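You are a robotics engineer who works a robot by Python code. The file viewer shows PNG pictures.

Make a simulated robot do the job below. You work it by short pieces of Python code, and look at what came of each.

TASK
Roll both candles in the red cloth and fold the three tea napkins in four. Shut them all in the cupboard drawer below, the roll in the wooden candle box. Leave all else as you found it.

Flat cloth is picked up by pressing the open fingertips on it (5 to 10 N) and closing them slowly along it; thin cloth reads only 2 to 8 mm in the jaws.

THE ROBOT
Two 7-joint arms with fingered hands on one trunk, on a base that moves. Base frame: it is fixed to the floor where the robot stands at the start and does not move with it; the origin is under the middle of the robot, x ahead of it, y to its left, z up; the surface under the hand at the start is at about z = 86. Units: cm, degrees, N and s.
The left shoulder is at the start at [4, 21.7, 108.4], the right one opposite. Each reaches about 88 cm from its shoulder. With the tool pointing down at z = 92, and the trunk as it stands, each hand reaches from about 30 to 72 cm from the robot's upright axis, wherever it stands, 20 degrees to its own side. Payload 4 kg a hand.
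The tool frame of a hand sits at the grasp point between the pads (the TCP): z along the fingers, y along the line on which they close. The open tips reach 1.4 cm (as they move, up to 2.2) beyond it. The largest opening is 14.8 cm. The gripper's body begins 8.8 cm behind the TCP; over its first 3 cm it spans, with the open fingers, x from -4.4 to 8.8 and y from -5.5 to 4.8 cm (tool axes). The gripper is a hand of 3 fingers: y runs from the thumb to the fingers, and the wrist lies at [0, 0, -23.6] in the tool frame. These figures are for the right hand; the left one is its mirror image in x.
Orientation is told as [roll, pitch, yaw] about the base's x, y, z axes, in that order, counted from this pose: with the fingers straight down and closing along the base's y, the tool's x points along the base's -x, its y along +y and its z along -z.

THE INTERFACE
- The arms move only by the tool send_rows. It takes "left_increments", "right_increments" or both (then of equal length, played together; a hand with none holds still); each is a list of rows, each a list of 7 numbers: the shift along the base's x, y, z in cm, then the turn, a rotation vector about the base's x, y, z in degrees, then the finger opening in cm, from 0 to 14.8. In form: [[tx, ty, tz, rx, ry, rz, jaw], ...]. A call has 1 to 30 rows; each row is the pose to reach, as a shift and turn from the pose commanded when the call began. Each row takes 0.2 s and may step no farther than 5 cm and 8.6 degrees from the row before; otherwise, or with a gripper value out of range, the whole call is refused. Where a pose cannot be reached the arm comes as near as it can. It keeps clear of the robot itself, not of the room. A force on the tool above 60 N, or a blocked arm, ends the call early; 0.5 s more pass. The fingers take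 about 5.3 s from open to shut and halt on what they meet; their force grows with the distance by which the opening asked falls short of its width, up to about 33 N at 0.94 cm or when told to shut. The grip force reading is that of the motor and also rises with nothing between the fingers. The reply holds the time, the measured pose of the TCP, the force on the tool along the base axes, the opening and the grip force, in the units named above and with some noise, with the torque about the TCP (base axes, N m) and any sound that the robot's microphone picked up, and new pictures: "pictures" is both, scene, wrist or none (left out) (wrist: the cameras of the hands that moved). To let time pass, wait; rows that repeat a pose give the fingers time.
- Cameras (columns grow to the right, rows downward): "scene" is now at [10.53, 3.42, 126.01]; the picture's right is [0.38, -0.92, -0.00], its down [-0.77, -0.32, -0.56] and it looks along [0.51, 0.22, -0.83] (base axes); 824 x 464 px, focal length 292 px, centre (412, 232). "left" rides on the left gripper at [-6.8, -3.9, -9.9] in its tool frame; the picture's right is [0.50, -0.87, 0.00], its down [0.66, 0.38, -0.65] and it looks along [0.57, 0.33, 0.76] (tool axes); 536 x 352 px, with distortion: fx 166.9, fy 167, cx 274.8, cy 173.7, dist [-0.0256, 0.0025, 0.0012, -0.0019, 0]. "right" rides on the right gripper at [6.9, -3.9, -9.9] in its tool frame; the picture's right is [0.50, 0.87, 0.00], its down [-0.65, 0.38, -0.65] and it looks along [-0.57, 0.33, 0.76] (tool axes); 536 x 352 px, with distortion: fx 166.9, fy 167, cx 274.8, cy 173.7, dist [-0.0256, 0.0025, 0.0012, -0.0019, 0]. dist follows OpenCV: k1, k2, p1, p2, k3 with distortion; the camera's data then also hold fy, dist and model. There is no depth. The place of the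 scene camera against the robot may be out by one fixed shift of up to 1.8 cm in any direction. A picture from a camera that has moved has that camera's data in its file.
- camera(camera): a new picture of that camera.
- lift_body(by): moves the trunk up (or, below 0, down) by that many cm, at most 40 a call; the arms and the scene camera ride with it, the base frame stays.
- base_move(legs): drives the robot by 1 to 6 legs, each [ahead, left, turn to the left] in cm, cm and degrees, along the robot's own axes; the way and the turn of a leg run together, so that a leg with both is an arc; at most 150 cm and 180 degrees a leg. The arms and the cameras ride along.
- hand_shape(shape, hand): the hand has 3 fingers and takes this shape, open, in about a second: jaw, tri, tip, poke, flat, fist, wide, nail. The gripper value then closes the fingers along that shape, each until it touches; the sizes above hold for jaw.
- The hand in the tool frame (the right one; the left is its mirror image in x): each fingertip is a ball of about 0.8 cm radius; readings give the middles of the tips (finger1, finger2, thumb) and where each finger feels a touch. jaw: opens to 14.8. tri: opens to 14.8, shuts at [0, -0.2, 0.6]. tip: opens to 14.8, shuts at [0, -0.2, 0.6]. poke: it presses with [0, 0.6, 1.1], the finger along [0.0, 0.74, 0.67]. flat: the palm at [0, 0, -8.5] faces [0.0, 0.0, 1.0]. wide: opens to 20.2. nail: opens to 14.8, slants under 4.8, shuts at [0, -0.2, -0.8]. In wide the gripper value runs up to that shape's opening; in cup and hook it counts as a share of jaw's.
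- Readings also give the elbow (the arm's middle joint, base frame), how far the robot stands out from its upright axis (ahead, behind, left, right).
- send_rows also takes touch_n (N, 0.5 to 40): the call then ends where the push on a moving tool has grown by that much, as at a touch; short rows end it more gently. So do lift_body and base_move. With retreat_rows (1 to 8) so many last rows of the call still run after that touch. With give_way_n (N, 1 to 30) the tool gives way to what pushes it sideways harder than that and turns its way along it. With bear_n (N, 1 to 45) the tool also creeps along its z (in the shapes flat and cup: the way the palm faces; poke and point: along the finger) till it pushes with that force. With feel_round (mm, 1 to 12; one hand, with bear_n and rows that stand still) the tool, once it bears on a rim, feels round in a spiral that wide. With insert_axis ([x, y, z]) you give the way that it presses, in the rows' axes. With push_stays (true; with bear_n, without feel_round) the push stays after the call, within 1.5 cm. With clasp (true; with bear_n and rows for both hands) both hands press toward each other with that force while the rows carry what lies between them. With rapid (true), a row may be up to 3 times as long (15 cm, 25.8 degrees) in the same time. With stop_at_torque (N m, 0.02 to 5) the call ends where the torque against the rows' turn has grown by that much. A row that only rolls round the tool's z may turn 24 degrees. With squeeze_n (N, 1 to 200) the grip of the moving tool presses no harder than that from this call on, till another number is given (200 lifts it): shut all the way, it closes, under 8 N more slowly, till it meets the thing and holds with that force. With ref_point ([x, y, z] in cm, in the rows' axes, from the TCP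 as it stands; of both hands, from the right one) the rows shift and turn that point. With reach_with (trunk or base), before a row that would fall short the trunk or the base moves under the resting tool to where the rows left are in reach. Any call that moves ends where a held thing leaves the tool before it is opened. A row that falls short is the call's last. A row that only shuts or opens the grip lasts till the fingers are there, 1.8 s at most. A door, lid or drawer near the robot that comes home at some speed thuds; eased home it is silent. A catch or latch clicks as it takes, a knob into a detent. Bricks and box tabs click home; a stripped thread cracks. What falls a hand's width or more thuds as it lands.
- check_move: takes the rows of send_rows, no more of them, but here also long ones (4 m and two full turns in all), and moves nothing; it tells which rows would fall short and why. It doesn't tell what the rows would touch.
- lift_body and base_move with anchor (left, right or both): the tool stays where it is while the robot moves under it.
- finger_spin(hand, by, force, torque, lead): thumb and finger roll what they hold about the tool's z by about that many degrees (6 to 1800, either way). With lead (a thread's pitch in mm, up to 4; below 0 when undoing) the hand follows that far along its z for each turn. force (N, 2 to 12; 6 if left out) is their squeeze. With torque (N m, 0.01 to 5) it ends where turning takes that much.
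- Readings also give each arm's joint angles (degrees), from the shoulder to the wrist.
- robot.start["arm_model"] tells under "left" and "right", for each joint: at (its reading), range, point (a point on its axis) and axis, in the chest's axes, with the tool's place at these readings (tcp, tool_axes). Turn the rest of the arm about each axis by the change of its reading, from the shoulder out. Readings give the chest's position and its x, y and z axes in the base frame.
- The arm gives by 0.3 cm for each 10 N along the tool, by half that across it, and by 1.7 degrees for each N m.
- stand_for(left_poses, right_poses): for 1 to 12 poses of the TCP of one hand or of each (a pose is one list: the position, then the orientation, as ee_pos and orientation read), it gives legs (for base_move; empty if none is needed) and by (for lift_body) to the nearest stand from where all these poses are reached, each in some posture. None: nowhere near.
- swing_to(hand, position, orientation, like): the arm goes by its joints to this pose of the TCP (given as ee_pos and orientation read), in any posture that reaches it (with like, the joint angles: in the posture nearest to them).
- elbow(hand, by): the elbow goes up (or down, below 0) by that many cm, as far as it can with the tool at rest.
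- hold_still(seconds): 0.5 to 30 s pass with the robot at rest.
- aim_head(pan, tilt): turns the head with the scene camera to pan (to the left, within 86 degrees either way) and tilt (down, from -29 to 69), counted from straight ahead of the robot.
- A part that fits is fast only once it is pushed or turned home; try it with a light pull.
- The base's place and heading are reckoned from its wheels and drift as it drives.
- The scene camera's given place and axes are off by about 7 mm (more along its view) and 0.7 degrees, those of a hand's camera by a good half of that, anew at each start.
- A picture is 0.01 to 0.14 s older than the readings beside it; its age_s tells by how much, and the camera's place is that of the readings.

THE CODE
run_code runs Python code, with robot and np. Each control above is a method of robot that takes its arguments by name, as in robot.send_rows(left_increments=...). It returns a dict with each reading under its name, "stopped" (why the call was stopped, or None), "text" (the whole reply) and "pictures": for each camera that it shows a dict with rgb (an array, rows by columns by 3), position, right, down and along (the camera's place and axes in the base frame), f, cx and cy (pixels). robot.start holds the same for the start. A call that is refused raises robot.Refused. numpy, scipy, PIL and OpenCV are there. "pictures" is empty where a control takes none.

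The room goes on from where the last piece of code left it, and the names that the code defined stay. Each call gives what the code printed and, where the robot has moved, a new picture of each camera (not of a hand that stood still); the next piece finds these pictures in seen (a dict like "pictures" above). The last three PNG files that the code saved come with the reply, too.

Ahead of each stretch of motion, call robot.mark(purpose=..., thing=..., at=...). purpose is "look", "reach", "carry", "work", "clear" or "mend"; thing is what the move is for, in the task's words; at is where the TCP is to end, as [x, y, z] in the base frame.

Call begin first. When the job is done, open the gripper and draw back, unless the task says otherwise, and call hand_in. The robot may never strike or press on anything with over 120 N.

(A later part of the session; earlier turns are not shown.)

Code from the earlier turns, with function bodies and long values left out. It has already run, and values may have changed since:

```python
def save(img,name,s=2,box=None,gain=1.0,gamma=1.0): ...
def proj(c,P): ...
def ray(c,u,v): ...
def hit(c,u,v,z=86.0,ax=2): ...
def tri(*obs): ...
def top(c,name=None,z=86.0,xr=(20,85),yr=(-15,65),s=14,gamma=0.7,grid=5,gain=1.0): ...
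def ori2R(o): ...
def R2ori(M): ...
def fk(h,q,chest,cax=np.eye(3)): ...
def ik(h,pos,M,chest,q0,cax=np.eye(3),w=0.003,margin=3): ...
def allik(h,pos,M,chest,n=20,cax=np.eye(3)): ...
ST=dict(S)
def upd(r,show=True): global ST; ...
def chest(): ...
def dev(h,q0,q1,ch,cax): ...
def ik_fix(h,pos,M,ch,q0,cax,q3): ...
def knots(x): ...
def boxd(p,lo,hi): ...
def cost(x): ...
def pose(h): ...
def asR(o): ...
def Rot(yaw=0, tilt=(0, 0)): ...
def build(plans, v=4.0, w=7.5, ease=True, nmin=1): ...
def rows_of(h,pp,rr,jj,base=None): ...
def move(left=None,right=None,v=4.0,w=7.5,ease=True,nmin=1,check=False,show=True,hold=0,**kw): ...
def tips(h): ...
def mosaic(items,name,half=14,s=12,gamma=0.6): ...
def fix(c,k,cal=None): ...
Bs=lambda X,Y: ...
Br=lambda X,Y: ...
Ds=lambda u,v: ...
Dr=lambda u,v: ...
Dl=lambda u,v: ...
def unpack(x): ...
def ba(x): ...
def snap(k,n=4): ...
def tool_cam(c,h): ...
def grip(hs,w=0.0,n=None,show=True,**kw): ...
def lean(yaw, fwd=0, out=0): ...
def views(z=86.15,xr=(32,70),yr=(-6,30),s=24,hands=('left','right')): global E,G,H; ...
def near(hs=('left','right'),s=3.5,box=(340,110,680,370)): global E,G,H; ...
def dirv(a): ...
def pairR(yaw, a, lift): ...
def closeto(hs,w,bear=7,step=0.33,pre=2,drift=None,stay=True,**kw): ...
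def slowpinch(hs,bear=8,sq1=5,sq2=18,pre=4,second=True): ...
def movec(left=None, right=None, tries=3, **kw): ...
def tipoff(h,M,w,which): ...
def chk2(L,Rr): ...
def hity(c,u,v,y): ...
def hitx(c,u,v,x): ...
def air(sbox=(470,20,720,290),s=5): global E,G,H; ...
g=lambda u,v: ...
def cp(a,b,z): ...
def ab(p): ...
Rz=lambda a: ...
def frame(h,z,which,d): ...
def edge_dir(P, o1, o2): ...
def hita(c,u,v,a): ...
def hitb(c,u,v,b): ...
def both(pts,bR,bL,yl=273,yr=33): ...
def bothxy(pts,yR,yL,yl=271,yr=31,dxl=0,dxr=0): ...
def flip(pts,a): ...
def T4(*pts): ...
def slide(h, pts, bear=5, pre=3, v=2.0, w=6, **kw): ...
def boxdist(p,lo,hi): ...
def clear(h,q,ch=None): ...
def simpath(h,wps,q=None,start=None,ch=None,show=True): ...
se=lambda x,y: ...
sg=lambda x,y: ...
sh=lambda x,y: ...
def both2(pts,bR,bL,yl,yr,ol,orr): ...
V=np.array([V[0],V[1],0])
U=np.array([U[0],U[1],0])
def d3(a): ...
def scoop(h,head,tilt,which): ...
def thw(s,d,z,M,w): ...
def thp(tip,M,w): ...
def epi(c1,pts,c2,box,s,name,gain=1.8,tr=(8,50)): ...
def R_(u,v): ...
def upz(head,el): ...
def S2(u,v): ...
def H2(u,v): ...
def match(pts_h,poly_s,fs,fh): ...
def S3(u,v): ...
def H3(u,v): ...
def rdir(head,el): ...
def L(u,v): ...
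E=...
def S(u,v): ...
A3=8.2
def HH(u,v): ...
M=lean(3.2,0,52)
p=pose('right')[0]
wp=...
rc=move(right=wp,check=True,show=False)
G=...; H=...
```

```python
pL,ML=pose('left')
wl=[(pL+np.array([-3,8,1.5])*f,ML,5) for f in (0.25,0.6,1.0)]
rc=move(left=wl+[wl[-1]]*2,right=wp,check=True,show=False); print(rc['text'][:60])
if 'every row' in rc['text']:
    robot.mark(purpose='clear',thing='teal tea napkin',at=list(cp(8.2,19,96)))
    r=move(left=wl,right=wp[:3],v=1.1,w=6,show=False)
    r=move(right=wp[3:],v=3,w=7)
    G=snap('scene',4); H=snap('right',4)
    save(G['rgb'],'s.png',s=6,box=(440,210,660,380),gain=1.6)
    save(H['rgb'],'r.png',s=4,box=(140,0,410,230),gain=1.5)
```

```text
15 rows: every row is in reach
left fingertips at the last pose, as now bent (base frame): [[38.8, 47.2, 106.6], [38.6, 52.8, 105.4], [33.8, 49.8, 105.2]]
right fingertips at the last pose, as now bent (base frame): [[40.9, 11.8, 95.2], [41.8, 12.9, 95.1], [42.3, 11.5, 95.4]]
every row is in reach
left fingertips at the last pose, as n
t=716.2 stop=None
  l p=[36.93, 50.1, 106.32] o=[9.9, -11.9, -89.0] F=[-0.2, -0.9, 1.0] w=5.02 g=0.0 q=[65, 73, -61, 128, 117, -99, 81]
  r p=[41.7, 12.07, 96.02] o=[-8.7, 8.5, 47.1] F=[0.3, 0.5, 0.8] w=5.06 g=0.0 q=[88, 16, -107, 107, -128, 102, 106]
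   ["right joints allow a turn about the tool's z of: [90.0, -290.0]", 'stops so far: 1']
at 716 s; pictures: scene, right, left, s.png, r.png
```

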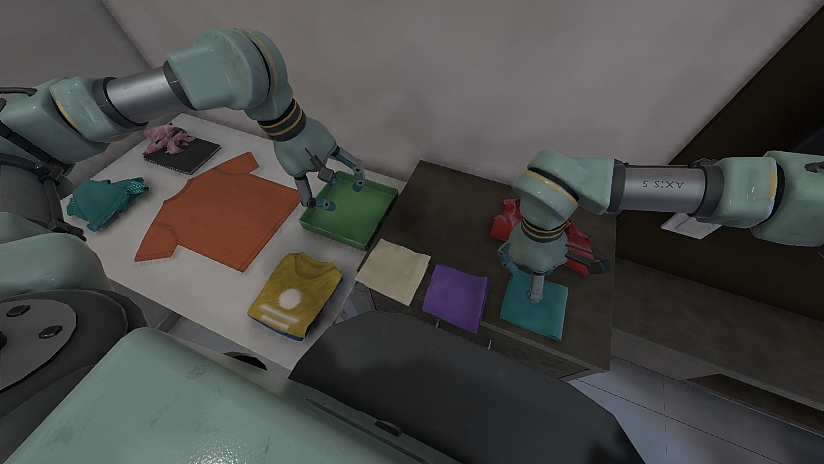

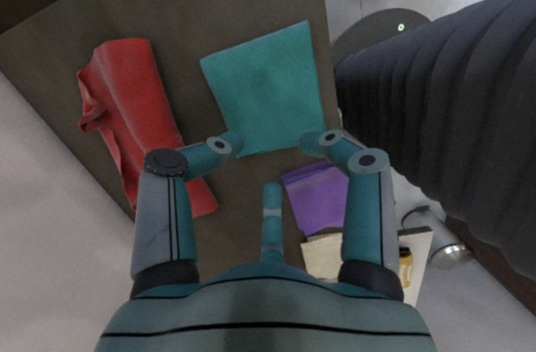

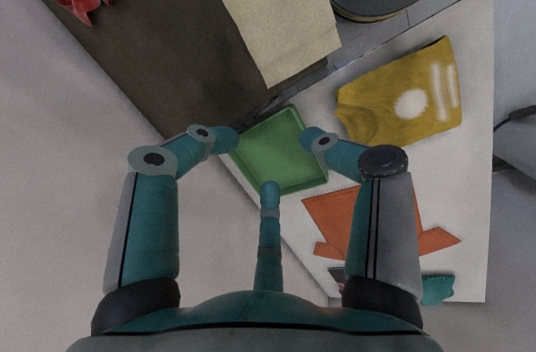

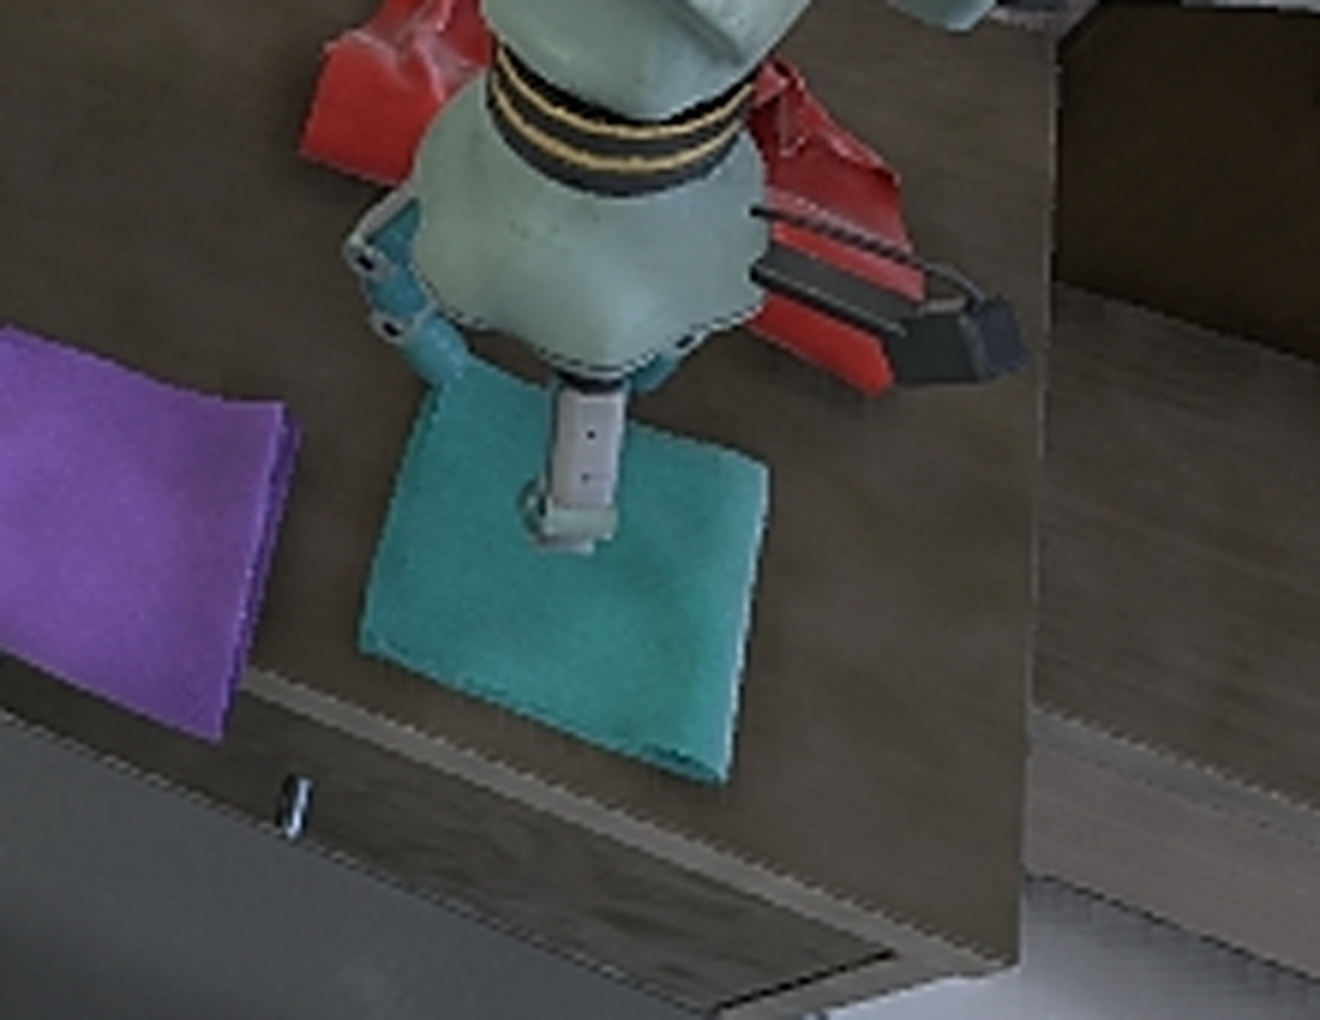

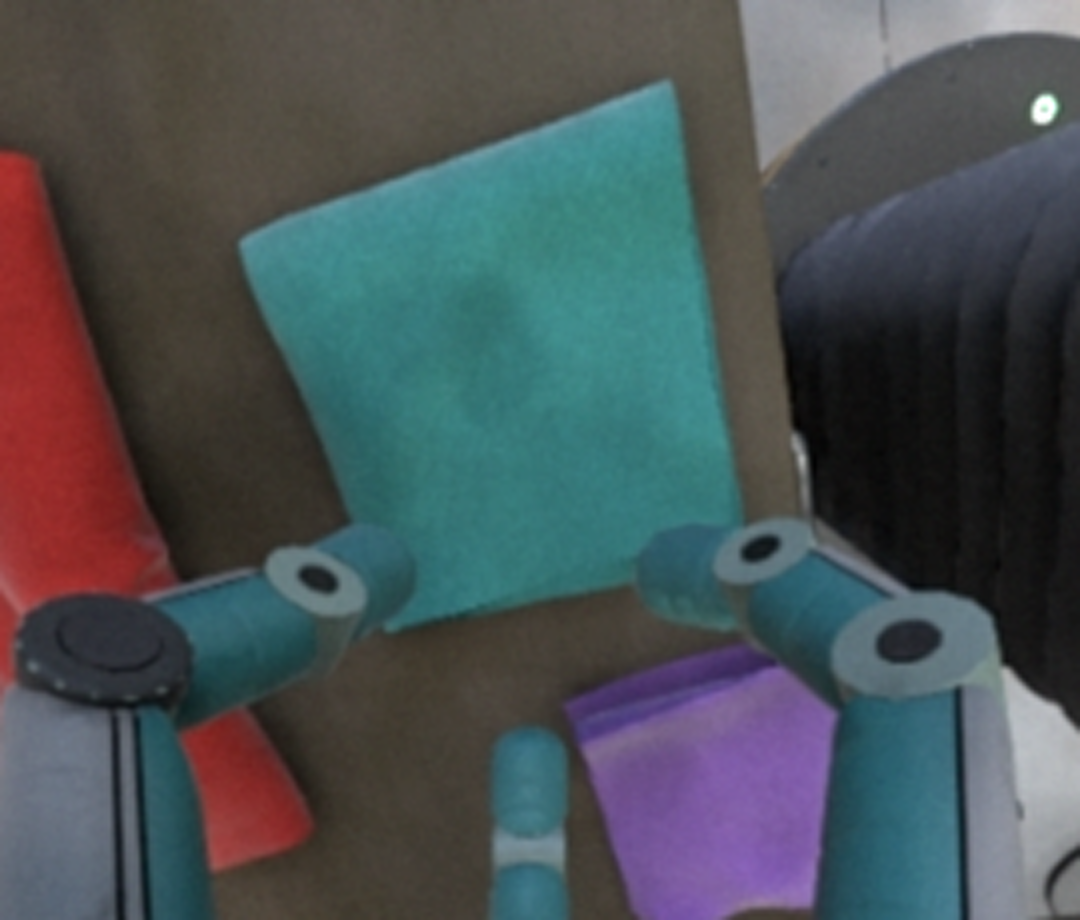

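```python
robot.mark(purpose='reach',thing='teal tea napkin',at=list(cp(8.0,16.3,88.6)))
r=move(right=[(cp(8.0,16.3,91),lean(80,0,2),5),(cp(8.0,16.3,88.6),lean(84,0,0),5)],v=2.5,show=False)
robot.mark(purpose='carry',thing='teal tea napkin',at=list(cp(4.6,13.5,87.7)))
r=slide('right',[(cp(8.3,14.8,0)[:2],-32),(cp(8.3,13.8,0)[:2],-65),(cp(7.0,13.5,0)[:2],-92),(cp(4.9,13.5,0)[:2],-95)],bear=5,pre=4,push_stays=True)
G=snap('scene',4); H=snap('right',4)
save(G['rgb'],'s.png',s=6,box=(420,220,640,390),gain=1.6)
save(H['rgb'],'r.png',s=2.5,gain=1.4)
```

```text
t=723.1 stop=None
  l p=[36.93, 50.13, 106.32] o=[9.9, -11.9, -89.0] F=[0.0, -0.6, 1.2] w=5.02 g=0.1 q=[65, 73, -61, 128, 117, -99, 81]
  r p=[38.86, 6.49, 87.7] o=[0.3, -0.3, -10.9] F=[0.9, -0.4, 4.7] w=5.09 g=0.1 q=[64, 34, -93, 116, -148, 100, 157]
[[36.48  8.67 87.09]
 [42.08  7.41 87.12]
 [38.32  3.35 87.19]] None
at 723 s; pictures: scene, right, s.png, r.png
```

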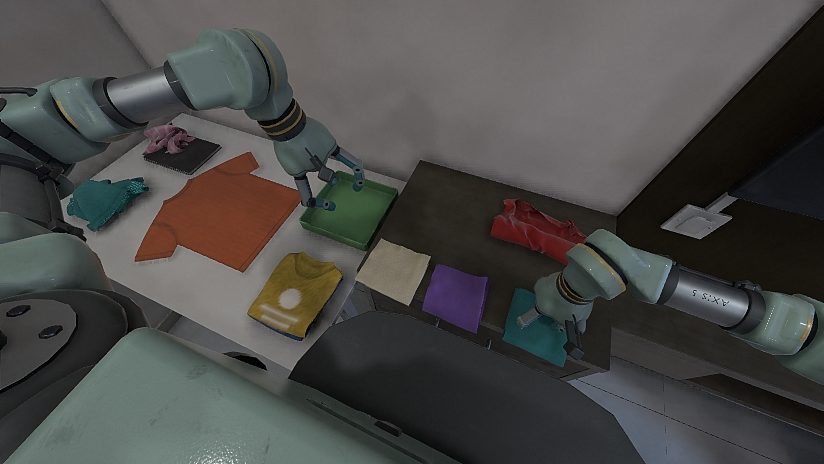

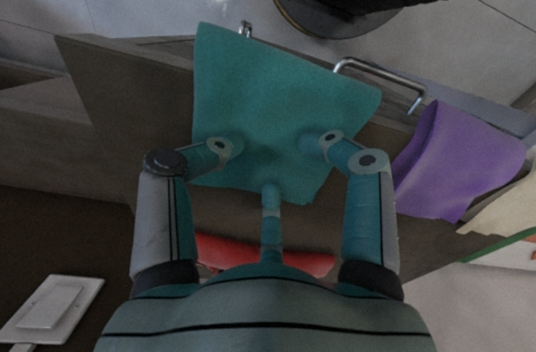

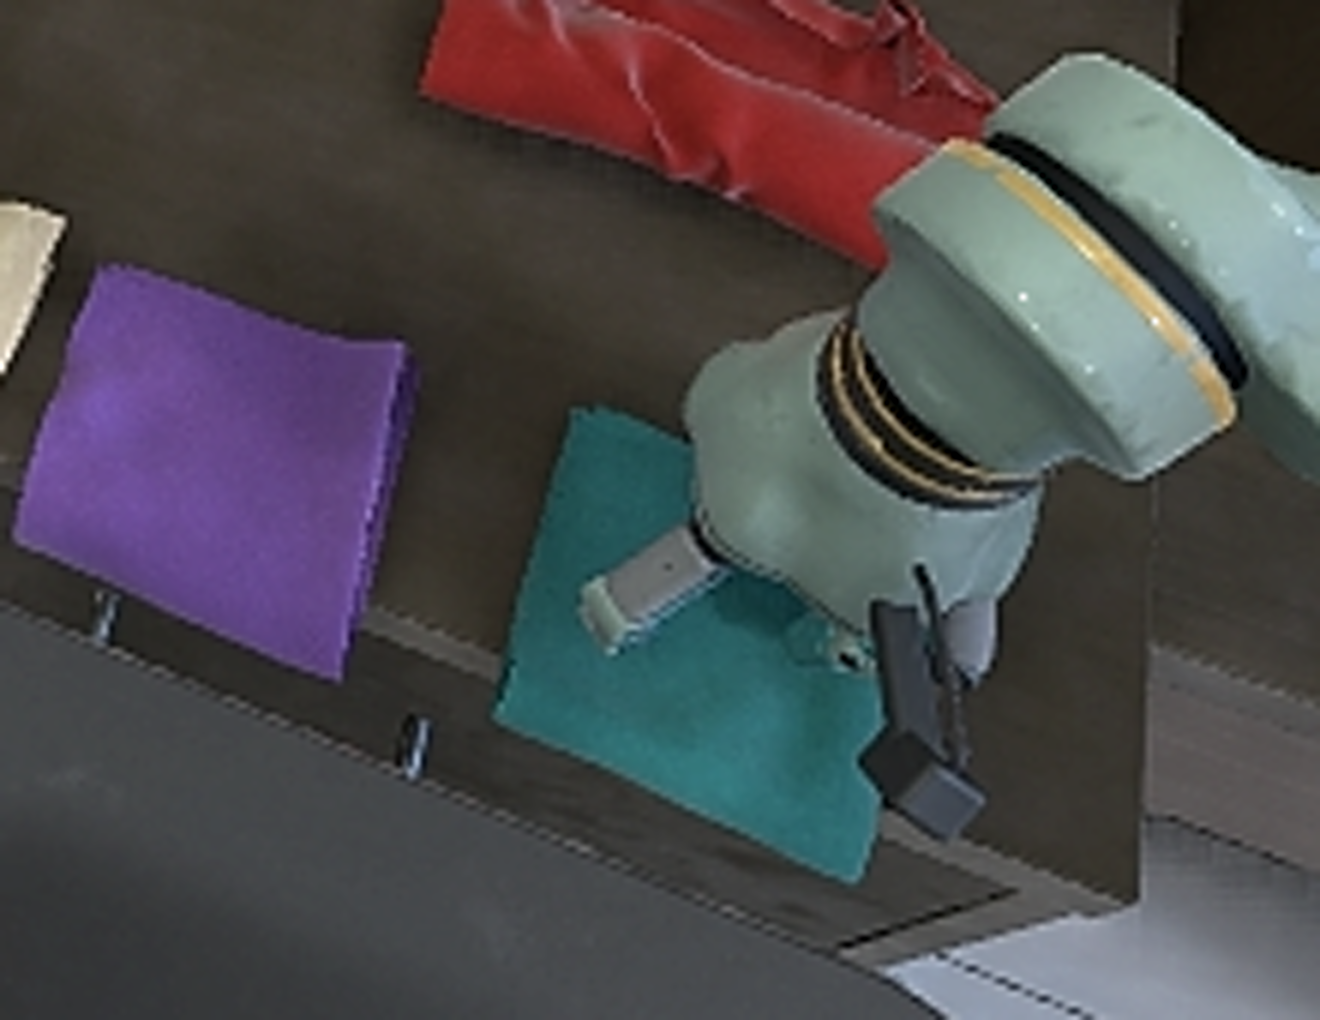

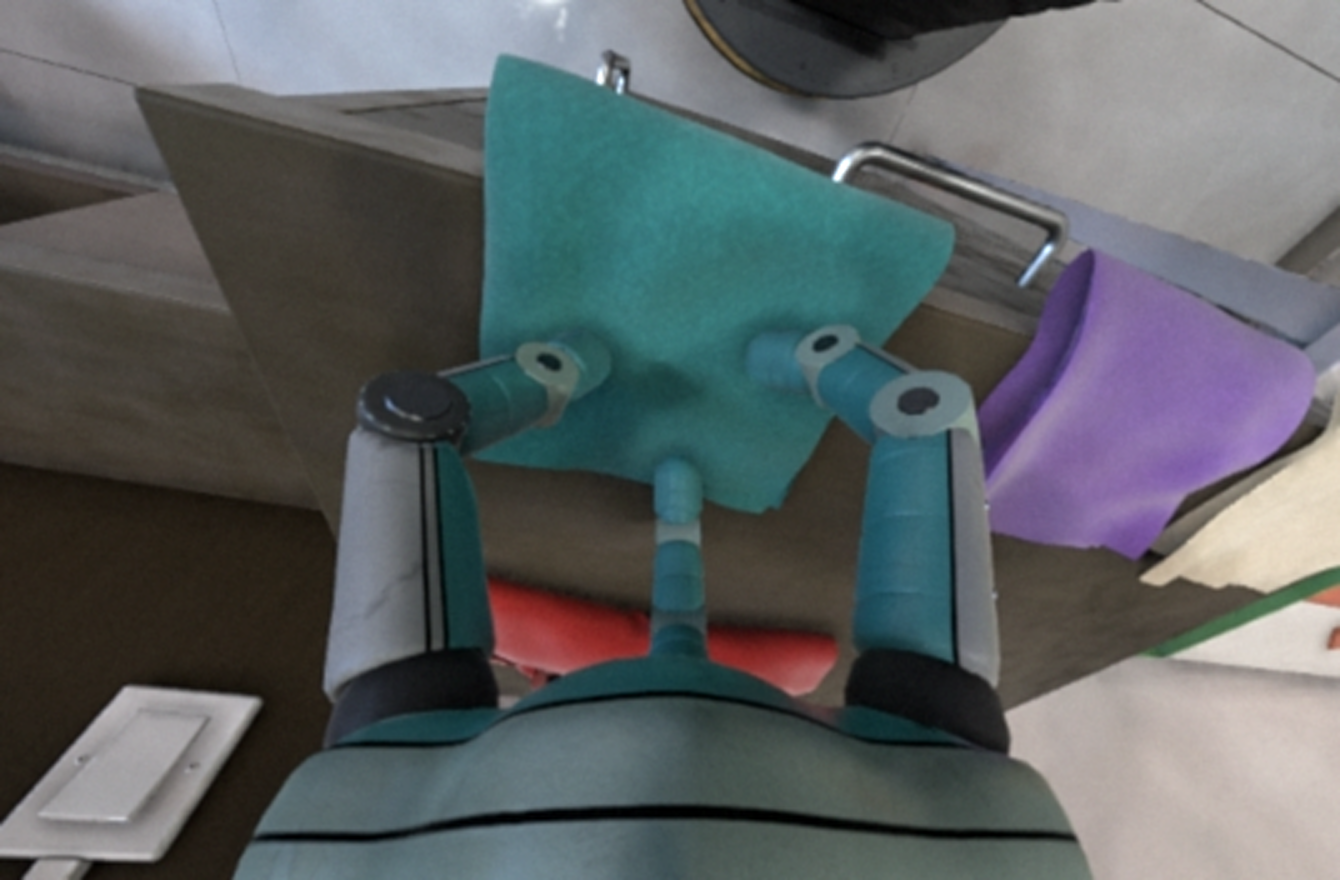

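```python
def S(u,v): return (G,420+u/6,220+v/6)
def HH(u,v): return (H,u/2.5,v/2.5)
for a_,b_ in [((495,718),(953,228)),((855,882),(500,56))]:
    P=tri(S(*a_),HH(*b_)); print('teal',ab(P[0]),P[1])
P=tri(S(108,594),HH(1022,283)); print('left post root',P,ab(P[0]))
zh=P[0][2]
for nm,x in [('left elbow',(1058,222)),('right elbow',(868,152)),('bar mid',(965,183)),('right post',(838,180))]:
    print(nm,ab(hit(*HH(*x),zh)),hit(*HH(*x),zh))
print('right post root scene',ab(hit(*S(418,720),zh)))
save(H['rgb'],'r.png',s=8,box=(320,40,440,130),gain=1.4)
```

```text
teal [-2.12 19.37 85.89] [0.01 0.01]
teal [-2.37  7.31 85.35] [0.07 0.07]
left post root (array([32.99, 25.99, 73.95]), array([0.05, 0.05])) [ 0.25 33.33 73.95]
left elbow [-3.14 32.66 73.95] [29.64 25.13 73.95]
right elbow [-2.96 20.84 73.95] [30.48 13.34 73.95]
bar mid [-3.21 26.39 73.95] [29.92 18.87 73.95]
right post [-1.45 20.   73.95] [32.04 12.59 73.95]
right post root scene [ 0.51 20.11 73.95]
at 723 s; pictures: r.png
```

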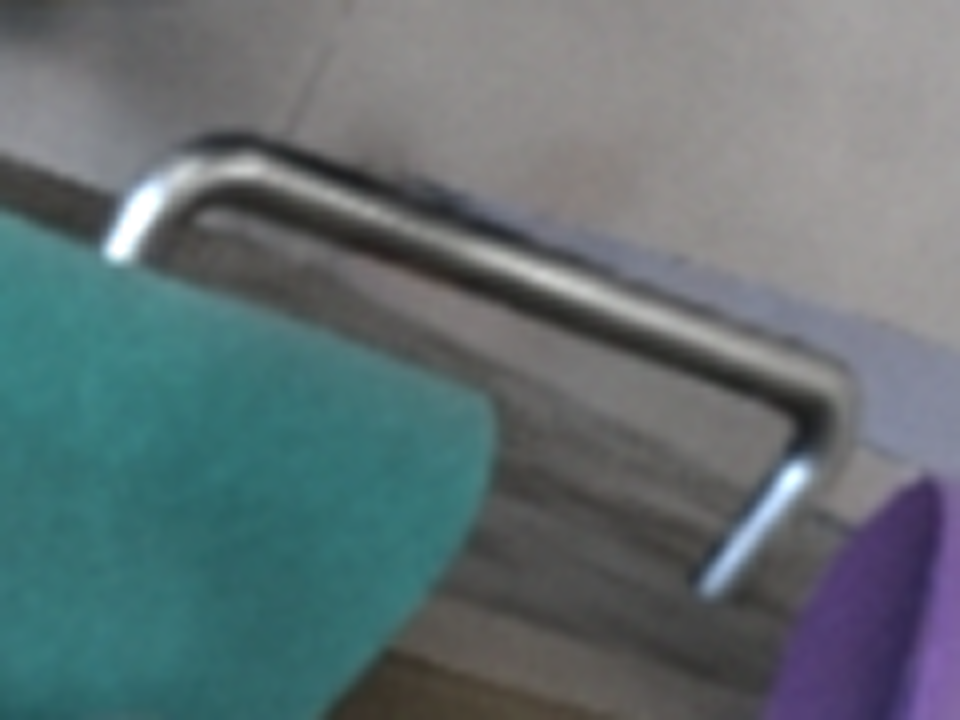

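```python
p=pose('right')[0]
r=slide('right',[((p-0.6*U)[:2],0)],bear=5,pre=1,v=0.5)
p,M=pose('right')
wr=[(p+[0,0,3],M,5.5),(cp(13,16,96),lean(10,0,0),8.5),(cp(23.4,17.9,95),lean(30,0,0),10.6)]
simpath('right',wr)
robot.mark(purpose='reach',thing='roll of candles',at=list(cp(23.5,17.9,88.6)))
r=move(right=wr,v=3)
G=snap('scene',6); H=snap('right',6)
top(H,'t.png',z=88,xr=(45,72),yr=(-8,30),s=30,grid=2)
save(H['rgb'],'r.png',s=2.8,gain=1.4)
```

```text
t=724.3 stop=None
  l p=[36.93, 50.13, 106.31] o=[9.9, -11.9, -89.0] F=[-0.2, -0.6, 1.2] w=5.02 g=0.0 q=[65, 73, -61, 128, 117, -99, 81]
  r p=[38.26, 6.45, 87.72] o=[0.3, -0.4, -11.0] F=[1.7, 0.0, 4.9] w=5.04 g=0.0 q=[64, 34, -93, 117, -149, 101, 158]
[[35.89  8.64 87.11]
 [41.32  7.57 87.17]
 [37.71  3.31 87.21]] None
r [38.3  6.4 90.7] q [  67.   35.  -92.  120. -147.  104.  158.] err 0.00 elb [ 35. -21. 117.] wr [ 38.   6. 114.] clear 21.2
r [46.7  9.4 96. ] q [  78.   28.  -92.  103. -133.  102.  127.] err 0.00 elb [ 39. -17. 123.] wr [ 47.   9. 120.] clear 24.0
r [57.  11.9 95. ] q [  81.   17.  -95.   72. -125.   96.   91.] err 0.00 elb [ 41. -10. 124.] wr [ 57.  12. 119.] clear 27.0
t=727.2 stop=None
  l p=[36.93, 50.11, 106.32] o=[9.9, -11.9, -89.0] F=[-0.1, -0.8, 1.2] w=5.02 g=0.1 q=[65, 73, -61, 128, 117, -99, 81]
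  r p=[56.84, 11.84, 94.73] o=[0.1, 0.6, 30.1] F=[-0.5, 0.2, -0.2] w=10.25 g=0.1 q=[80, 17, -95, 73, -125, 96, 91]
   ["right joints allow a turn about the tool's z of: [100.0, -270.0]", 'stops so far: 1']
at 727 s; pictures: scene, right, t.png, r.png
```

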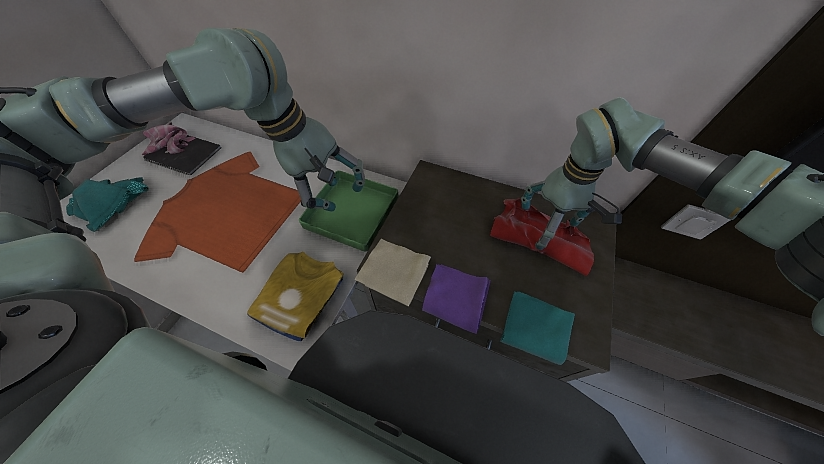

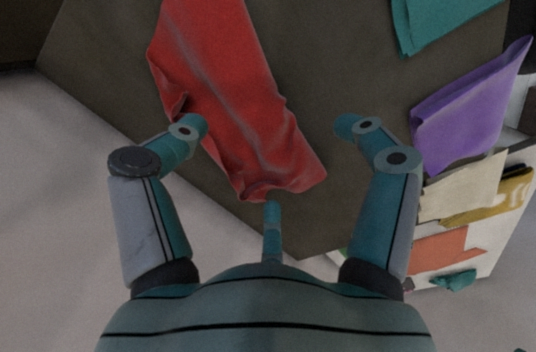

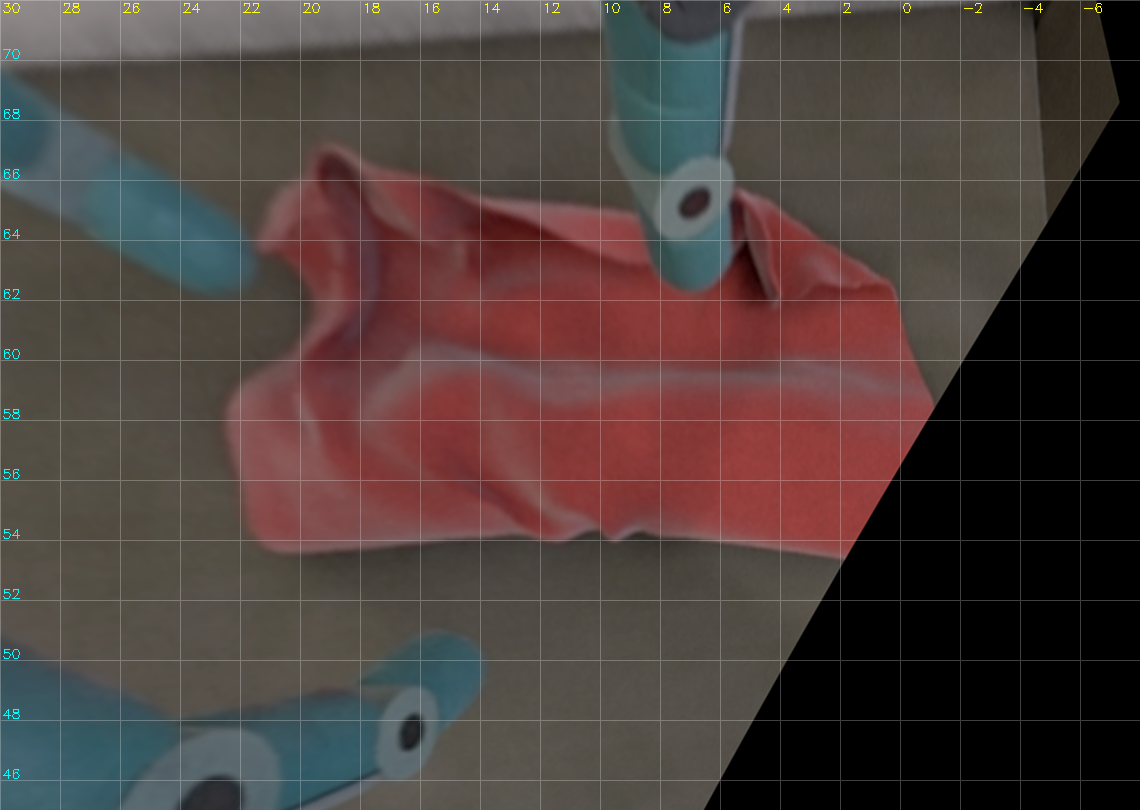

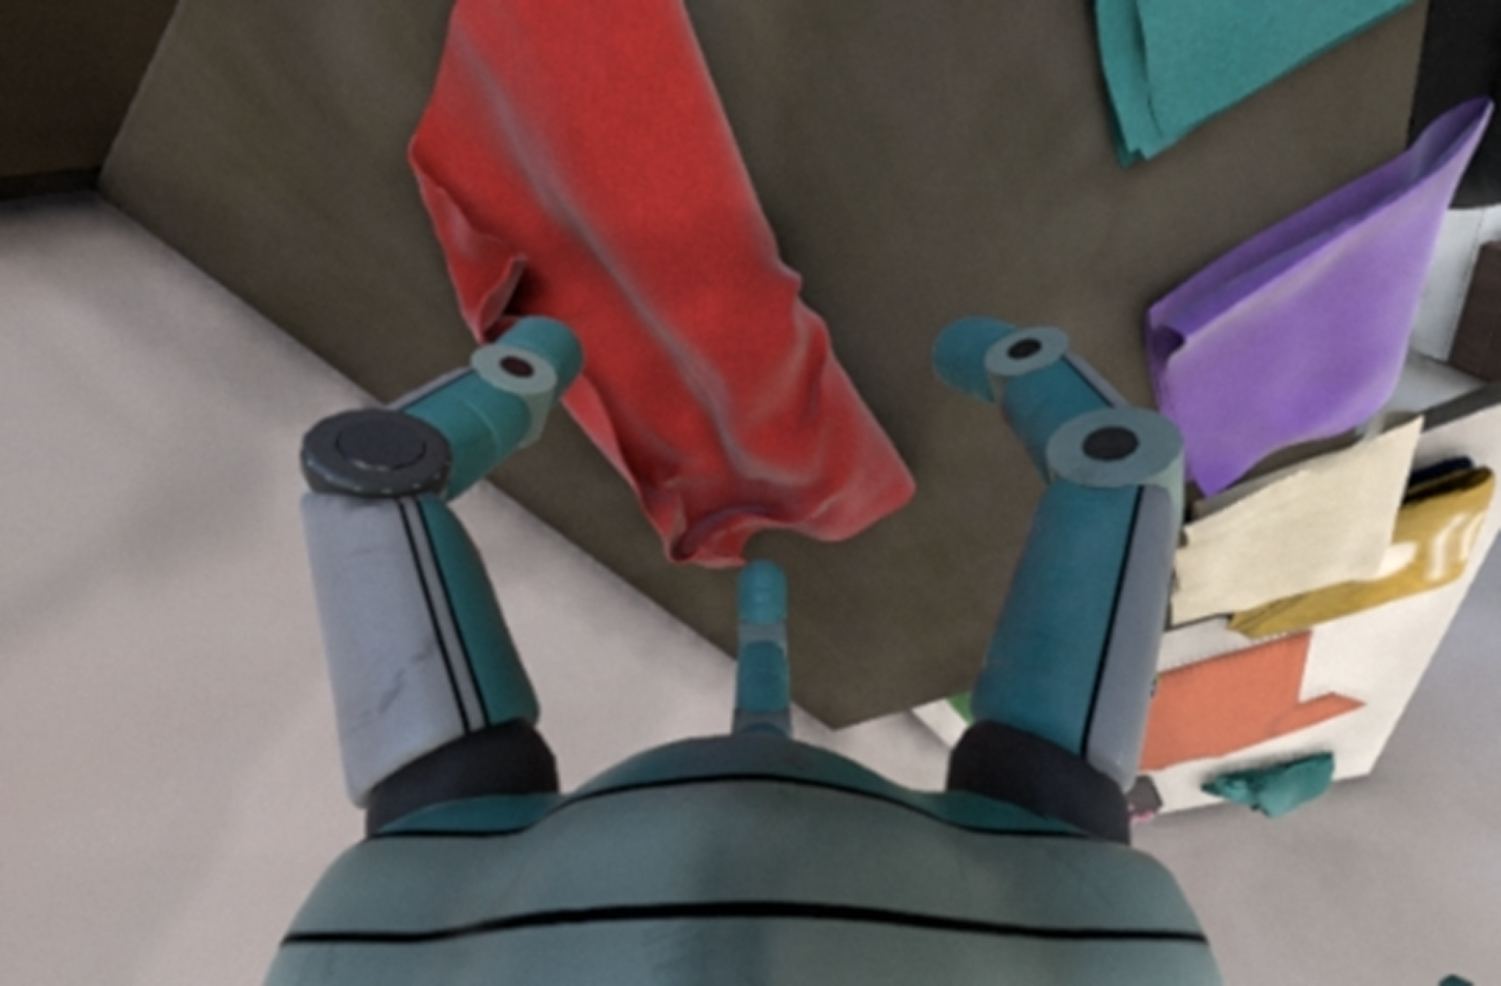

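```python
M=lean(30,0,0)
r=move(right=[(np.array([58.1,10.8,91.5]),M,10.3),(np.array([58.1,10.8,88.65]),M,10.3)],v=1.5,show=False)
r=grip('right',7.0,squeeze_n=4)
print(tips('right'),r.get('right_touch'))
H=snap('right',3); save(H['rgb'],'r.png',s=2.8,gain=1.4)
```

```text
t=730.5 stop=None
  l p=[36.93, 50.12, 106.31] o=[9.9, -11.9, -89.0] F=[0.0, -0.7, 1.3] w=5.02 g=0.1 q=[65, 73, -61, 128, 117, -99, 81]
  r p=[58.12, 10.86, 88.7] o=[-0.1, -0.2, 30.1] F=[-0.3, -0.4, 1.0] w=6.14 g=1.6 q=[74, 16, -95, 65, -126, 89, 88]
[[54.44 10.84 88.22]
 [59.94 14.02 88.19]
 [60.11  7.48 88.19]] None
at 731 s; pictures: scene, right, r.png
```

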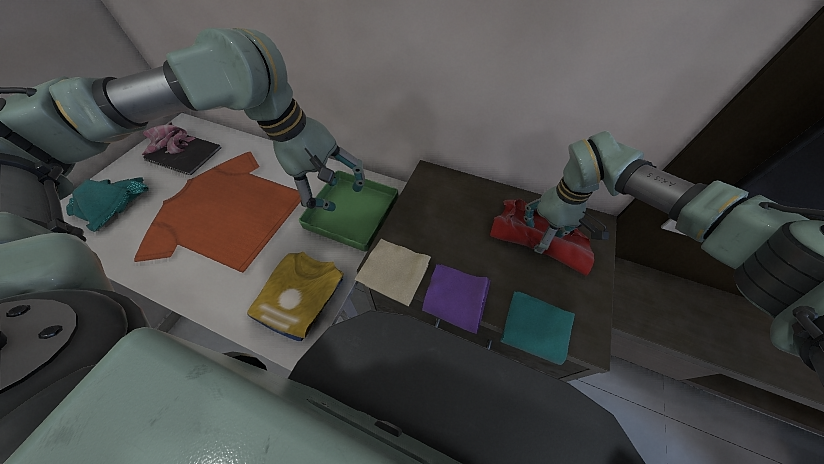

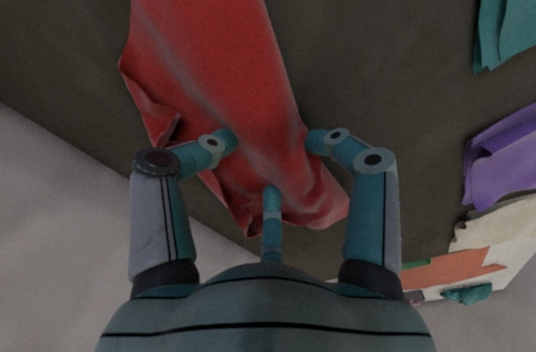

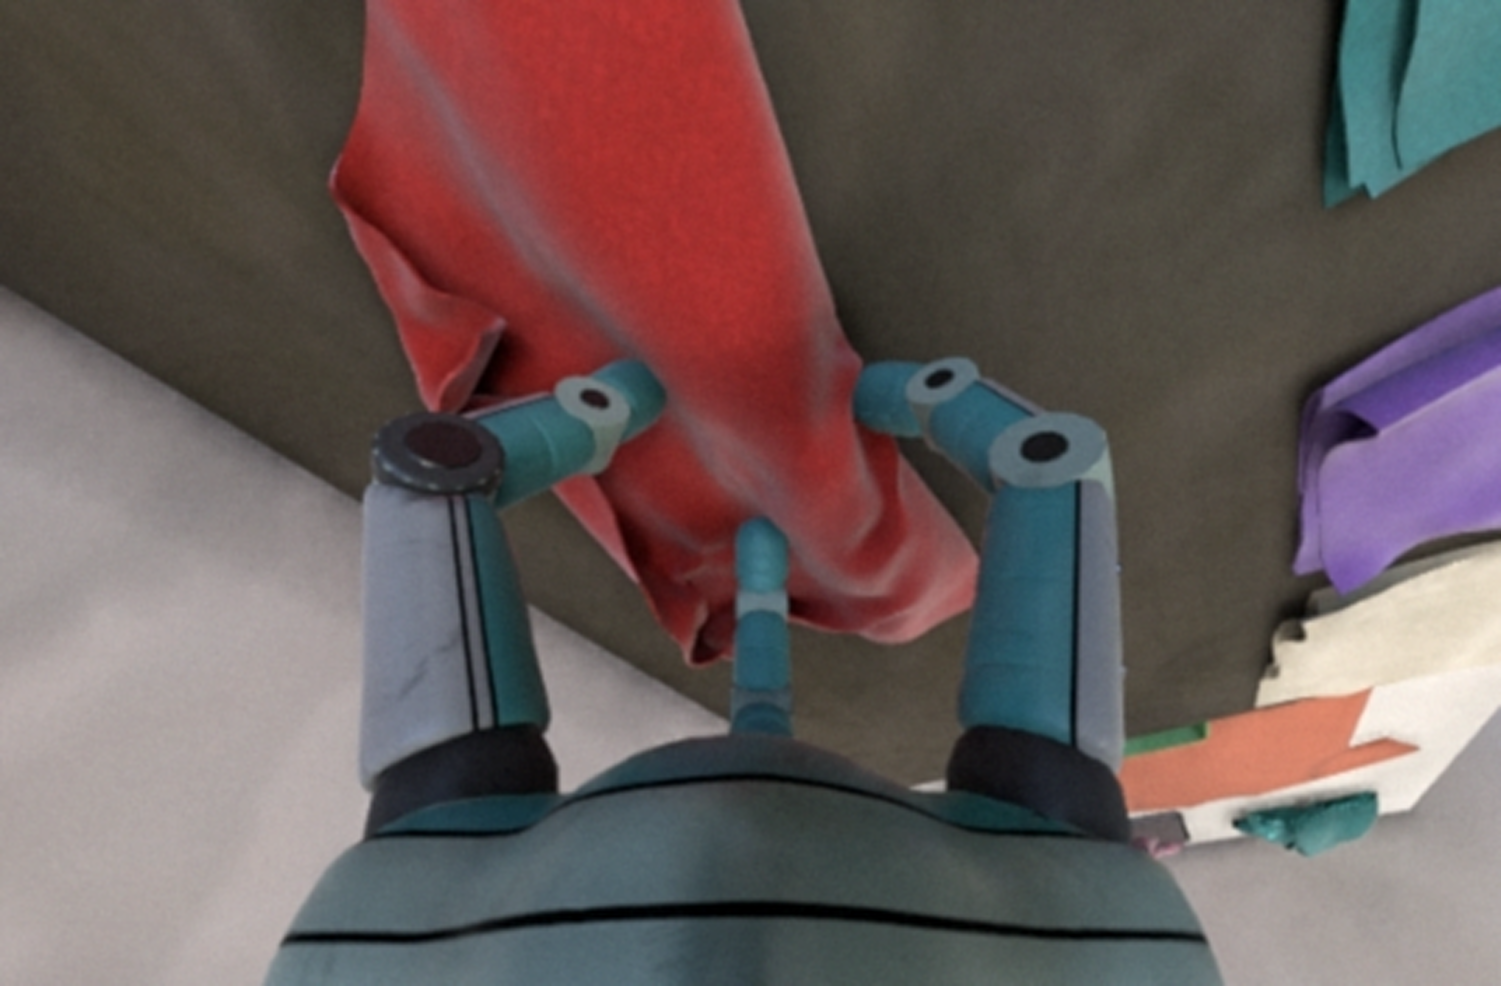

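```python
p,M=pose('right')
robot.mark(purpose='carry',thing='roll of candles (bring within reach)',at=[50.3,10.8,88.6])
r=move(right=[(np.array([50.3,10.8,88.55]),M,None)],v=1.0)
G=snap('scene',3); H=snap('right',3); save(H['rgb'],'r.png',s=2.8,gain=1.4)
save(G['rgb'],'s.png',s=6,box=(430,170,650,380),gain=1.6)
```

```text
t=733.8 stop=None
  l p=[36.94, 50.12, 106.31] o=[9.9, -11.9, -89.0] F=[0.0, -0.7, 1.2] w=5.02 g=0.2 q=[65, 73, -61, 128, 117, -99, 81]
  r p=[50.3, 10.73, 88.61] o=[-0.2, -0.4, 30.0] F=[1.4, 0.1, 1.8] w=6.12 g=1.0 q=[73, 23, -96, 89, -133, 91, 105]
   ["right joints allow a turn about the tool's z of: [90.0, -290.0]", 'stops so far: 1']
at 734 s; pictures: scene, right, r.png, s.png
```

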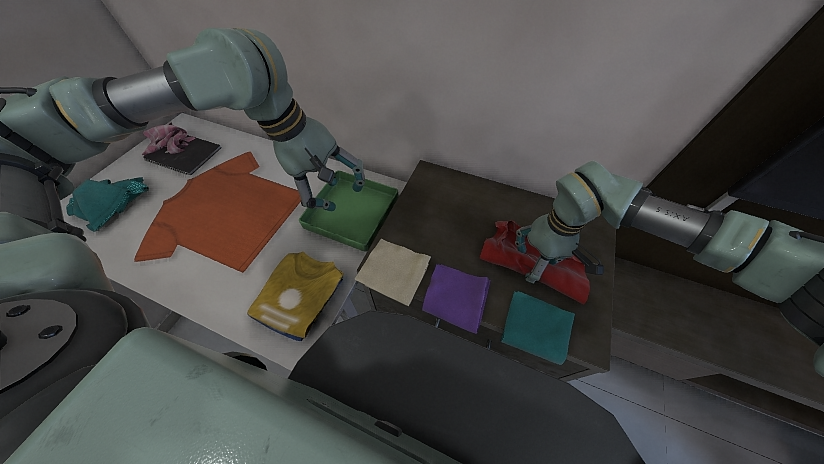

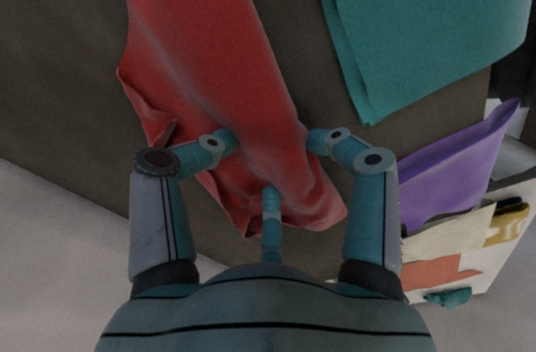

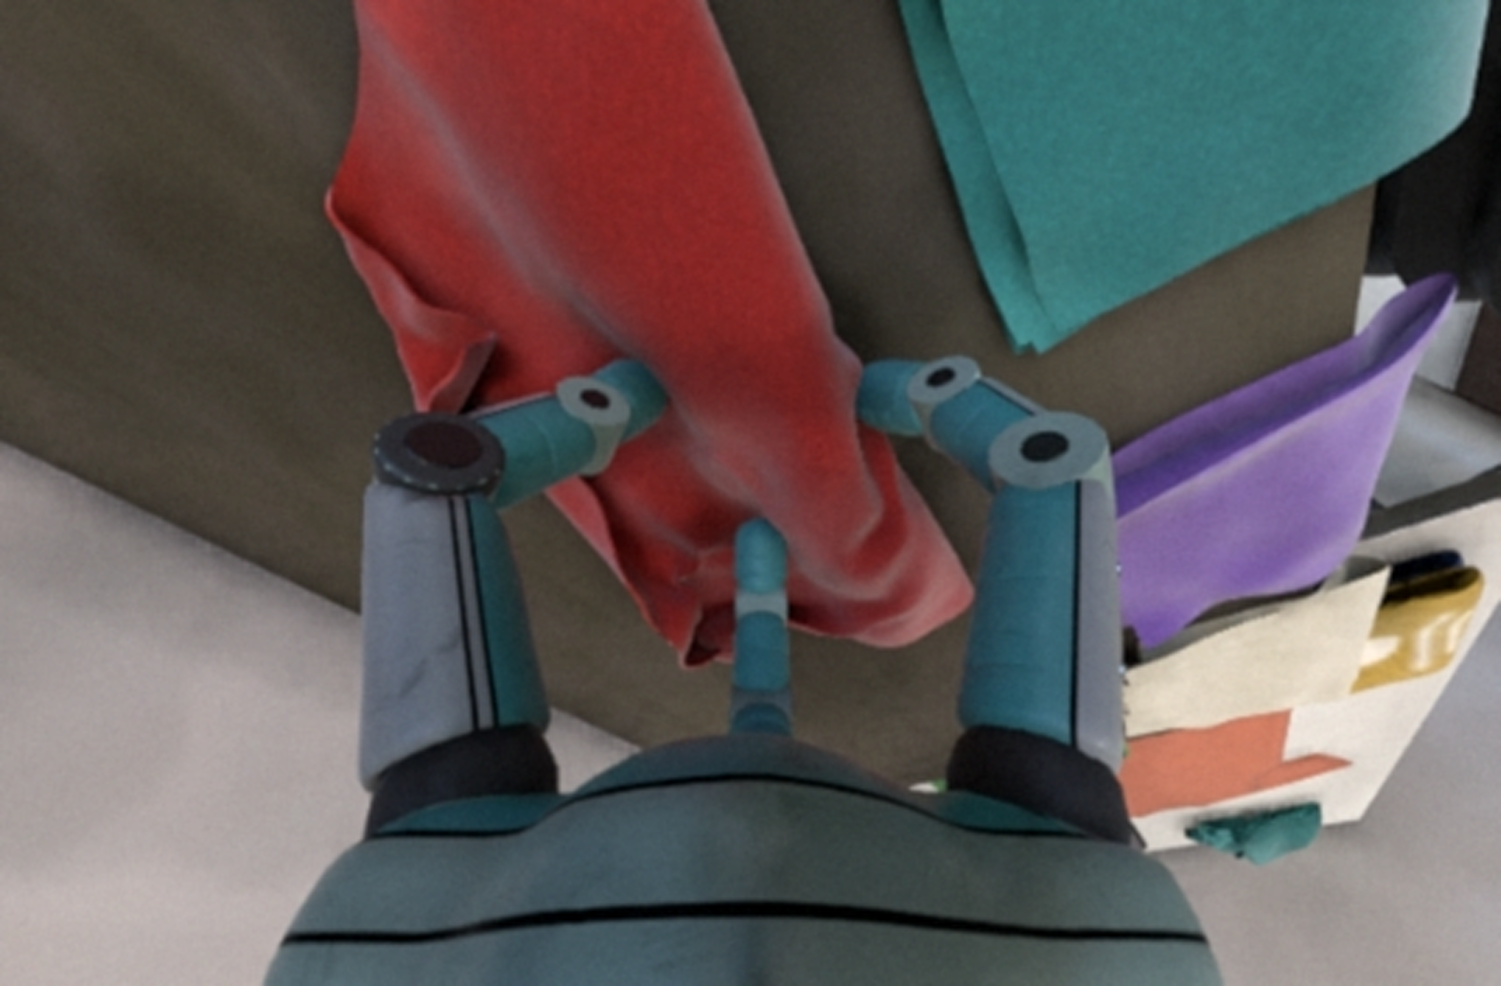

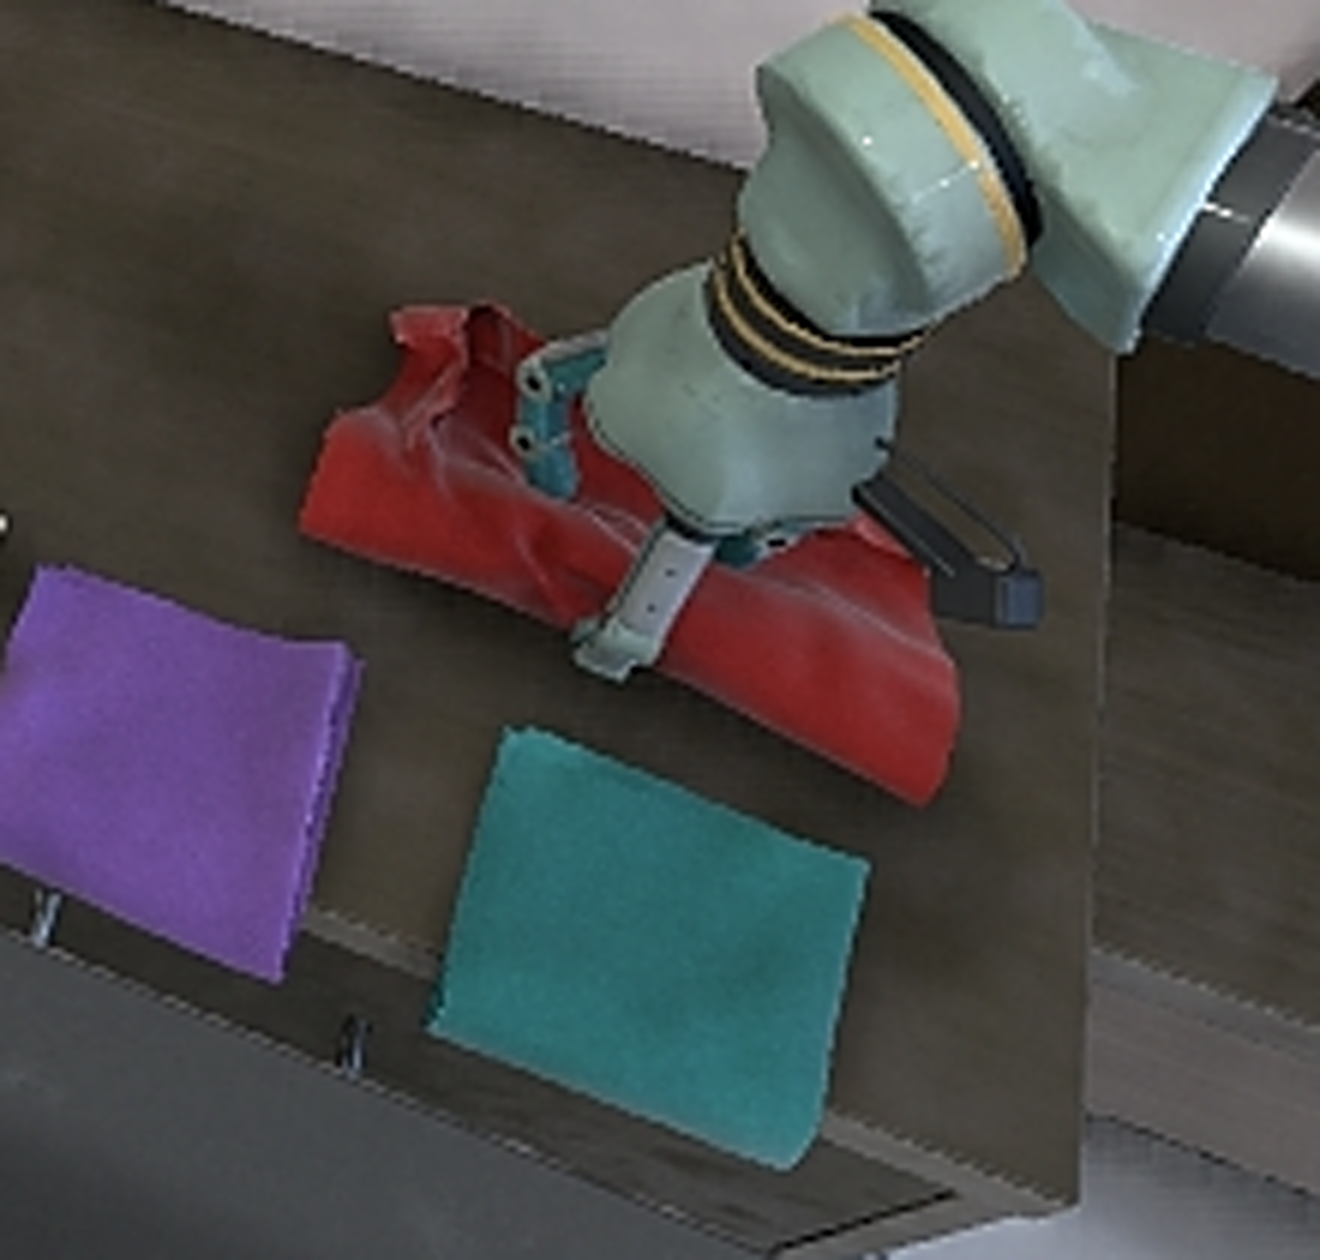

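```python
def camfrom(h,p,o):
    M=ori2R(o); c=dict(H if h=='right' else E)
    Mn=pose(h)[1]; pn=pose(h)[0]; c0=H if h=='right' else E
    for k in ('right','down','along'): c[k]=M@Mn.T@np.array(c0[k])
    c['position']=np.array(p)+M@Mn.T@(np.array(c0['position'])-pn)
    return c
E=snap('left',2)
c=camfrom('right',[35.17,-9.34,111.93],[-26.8,-14.3,156.8])
for nm,(u,v) in dict(table_leg1=(1207,348),table_leg2=(1108,460),chair1=(866,620),chair2=(850,700),chair3=(920,725),baseedge=(998,330)).items():
    print(nm,hit(c,u/2.8,v/2.8,0).round(0))
for z_ in (55,65,75): print('table rim',z_,[hit(c,u/2.8,v/2.8,z_).round(0)[:2] for u,v in [(1048,580),(1100,490),(1230,432),(1130,685)]])
c=camfrom('left',[46.02,25.03,121.0],[-0.3,0,-86.9])
for nm,(u,v) in dict(bin1=(1187,320),bin2=(1240,285),cab=(1302,315),cab2=(1320,210),cab3=(1500,128)).items():
    print(nm,hit(c,u/2.8,v/2.8,0).round(0))
print('side table corner',hit(c,1175/2.8,218/2.8,76).round(0))
print({k:ST[k] for k in ('robot x, y, heading','stands out','chest position','trunk travel left (down, up)','head pan, tilt')})
save(E['rgb'],'e.png',s=2.5,gain=1.3)
```

```text
table_leg1 [  8. -50.   0.]
table_leg2 [-23. -46.   0.]
chair1 [-130.   -3.    0.]
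chair2 [-202.   -8.    0.]
chair3 [-189.  -43.    0.]
baseedge [  1. -10.   0.]
table rim 55 [array([-17., -34.]), array([  2., -33.]), array([ 16., -41.]), array([-33., -55.])]
table rim 65 [array([ -8., -31.]), array([  9., -30.]), array([ 20., -37.]), array([-22., -49.])]
table rim 75 [array([  1., -28.]), array([ 15., -27.]), array([ 24., -33.]), array([-10., -43.])]
bin1 [-43. 118.   0.]
bin2 [-56. 113.   0.]
cab [-74. 131.   0.]
cab2 [-73. 101.   0.]
cab3 [-108.   99.    0.]
side table corner [ 8. 47. 76.]
{'robot x, y, heading': [-0.54, 16.5, 3.5], 'stands out': [56.0, 28.0, 63.0, 40.0], 'chest position': [-0.01, 16.86, 129.52], 'trunk travel left (down, up)': [-46.4, 4.1], 'head pan, tilt': [22.6, 55.9]}
at 734 s; pictures: e.png
```

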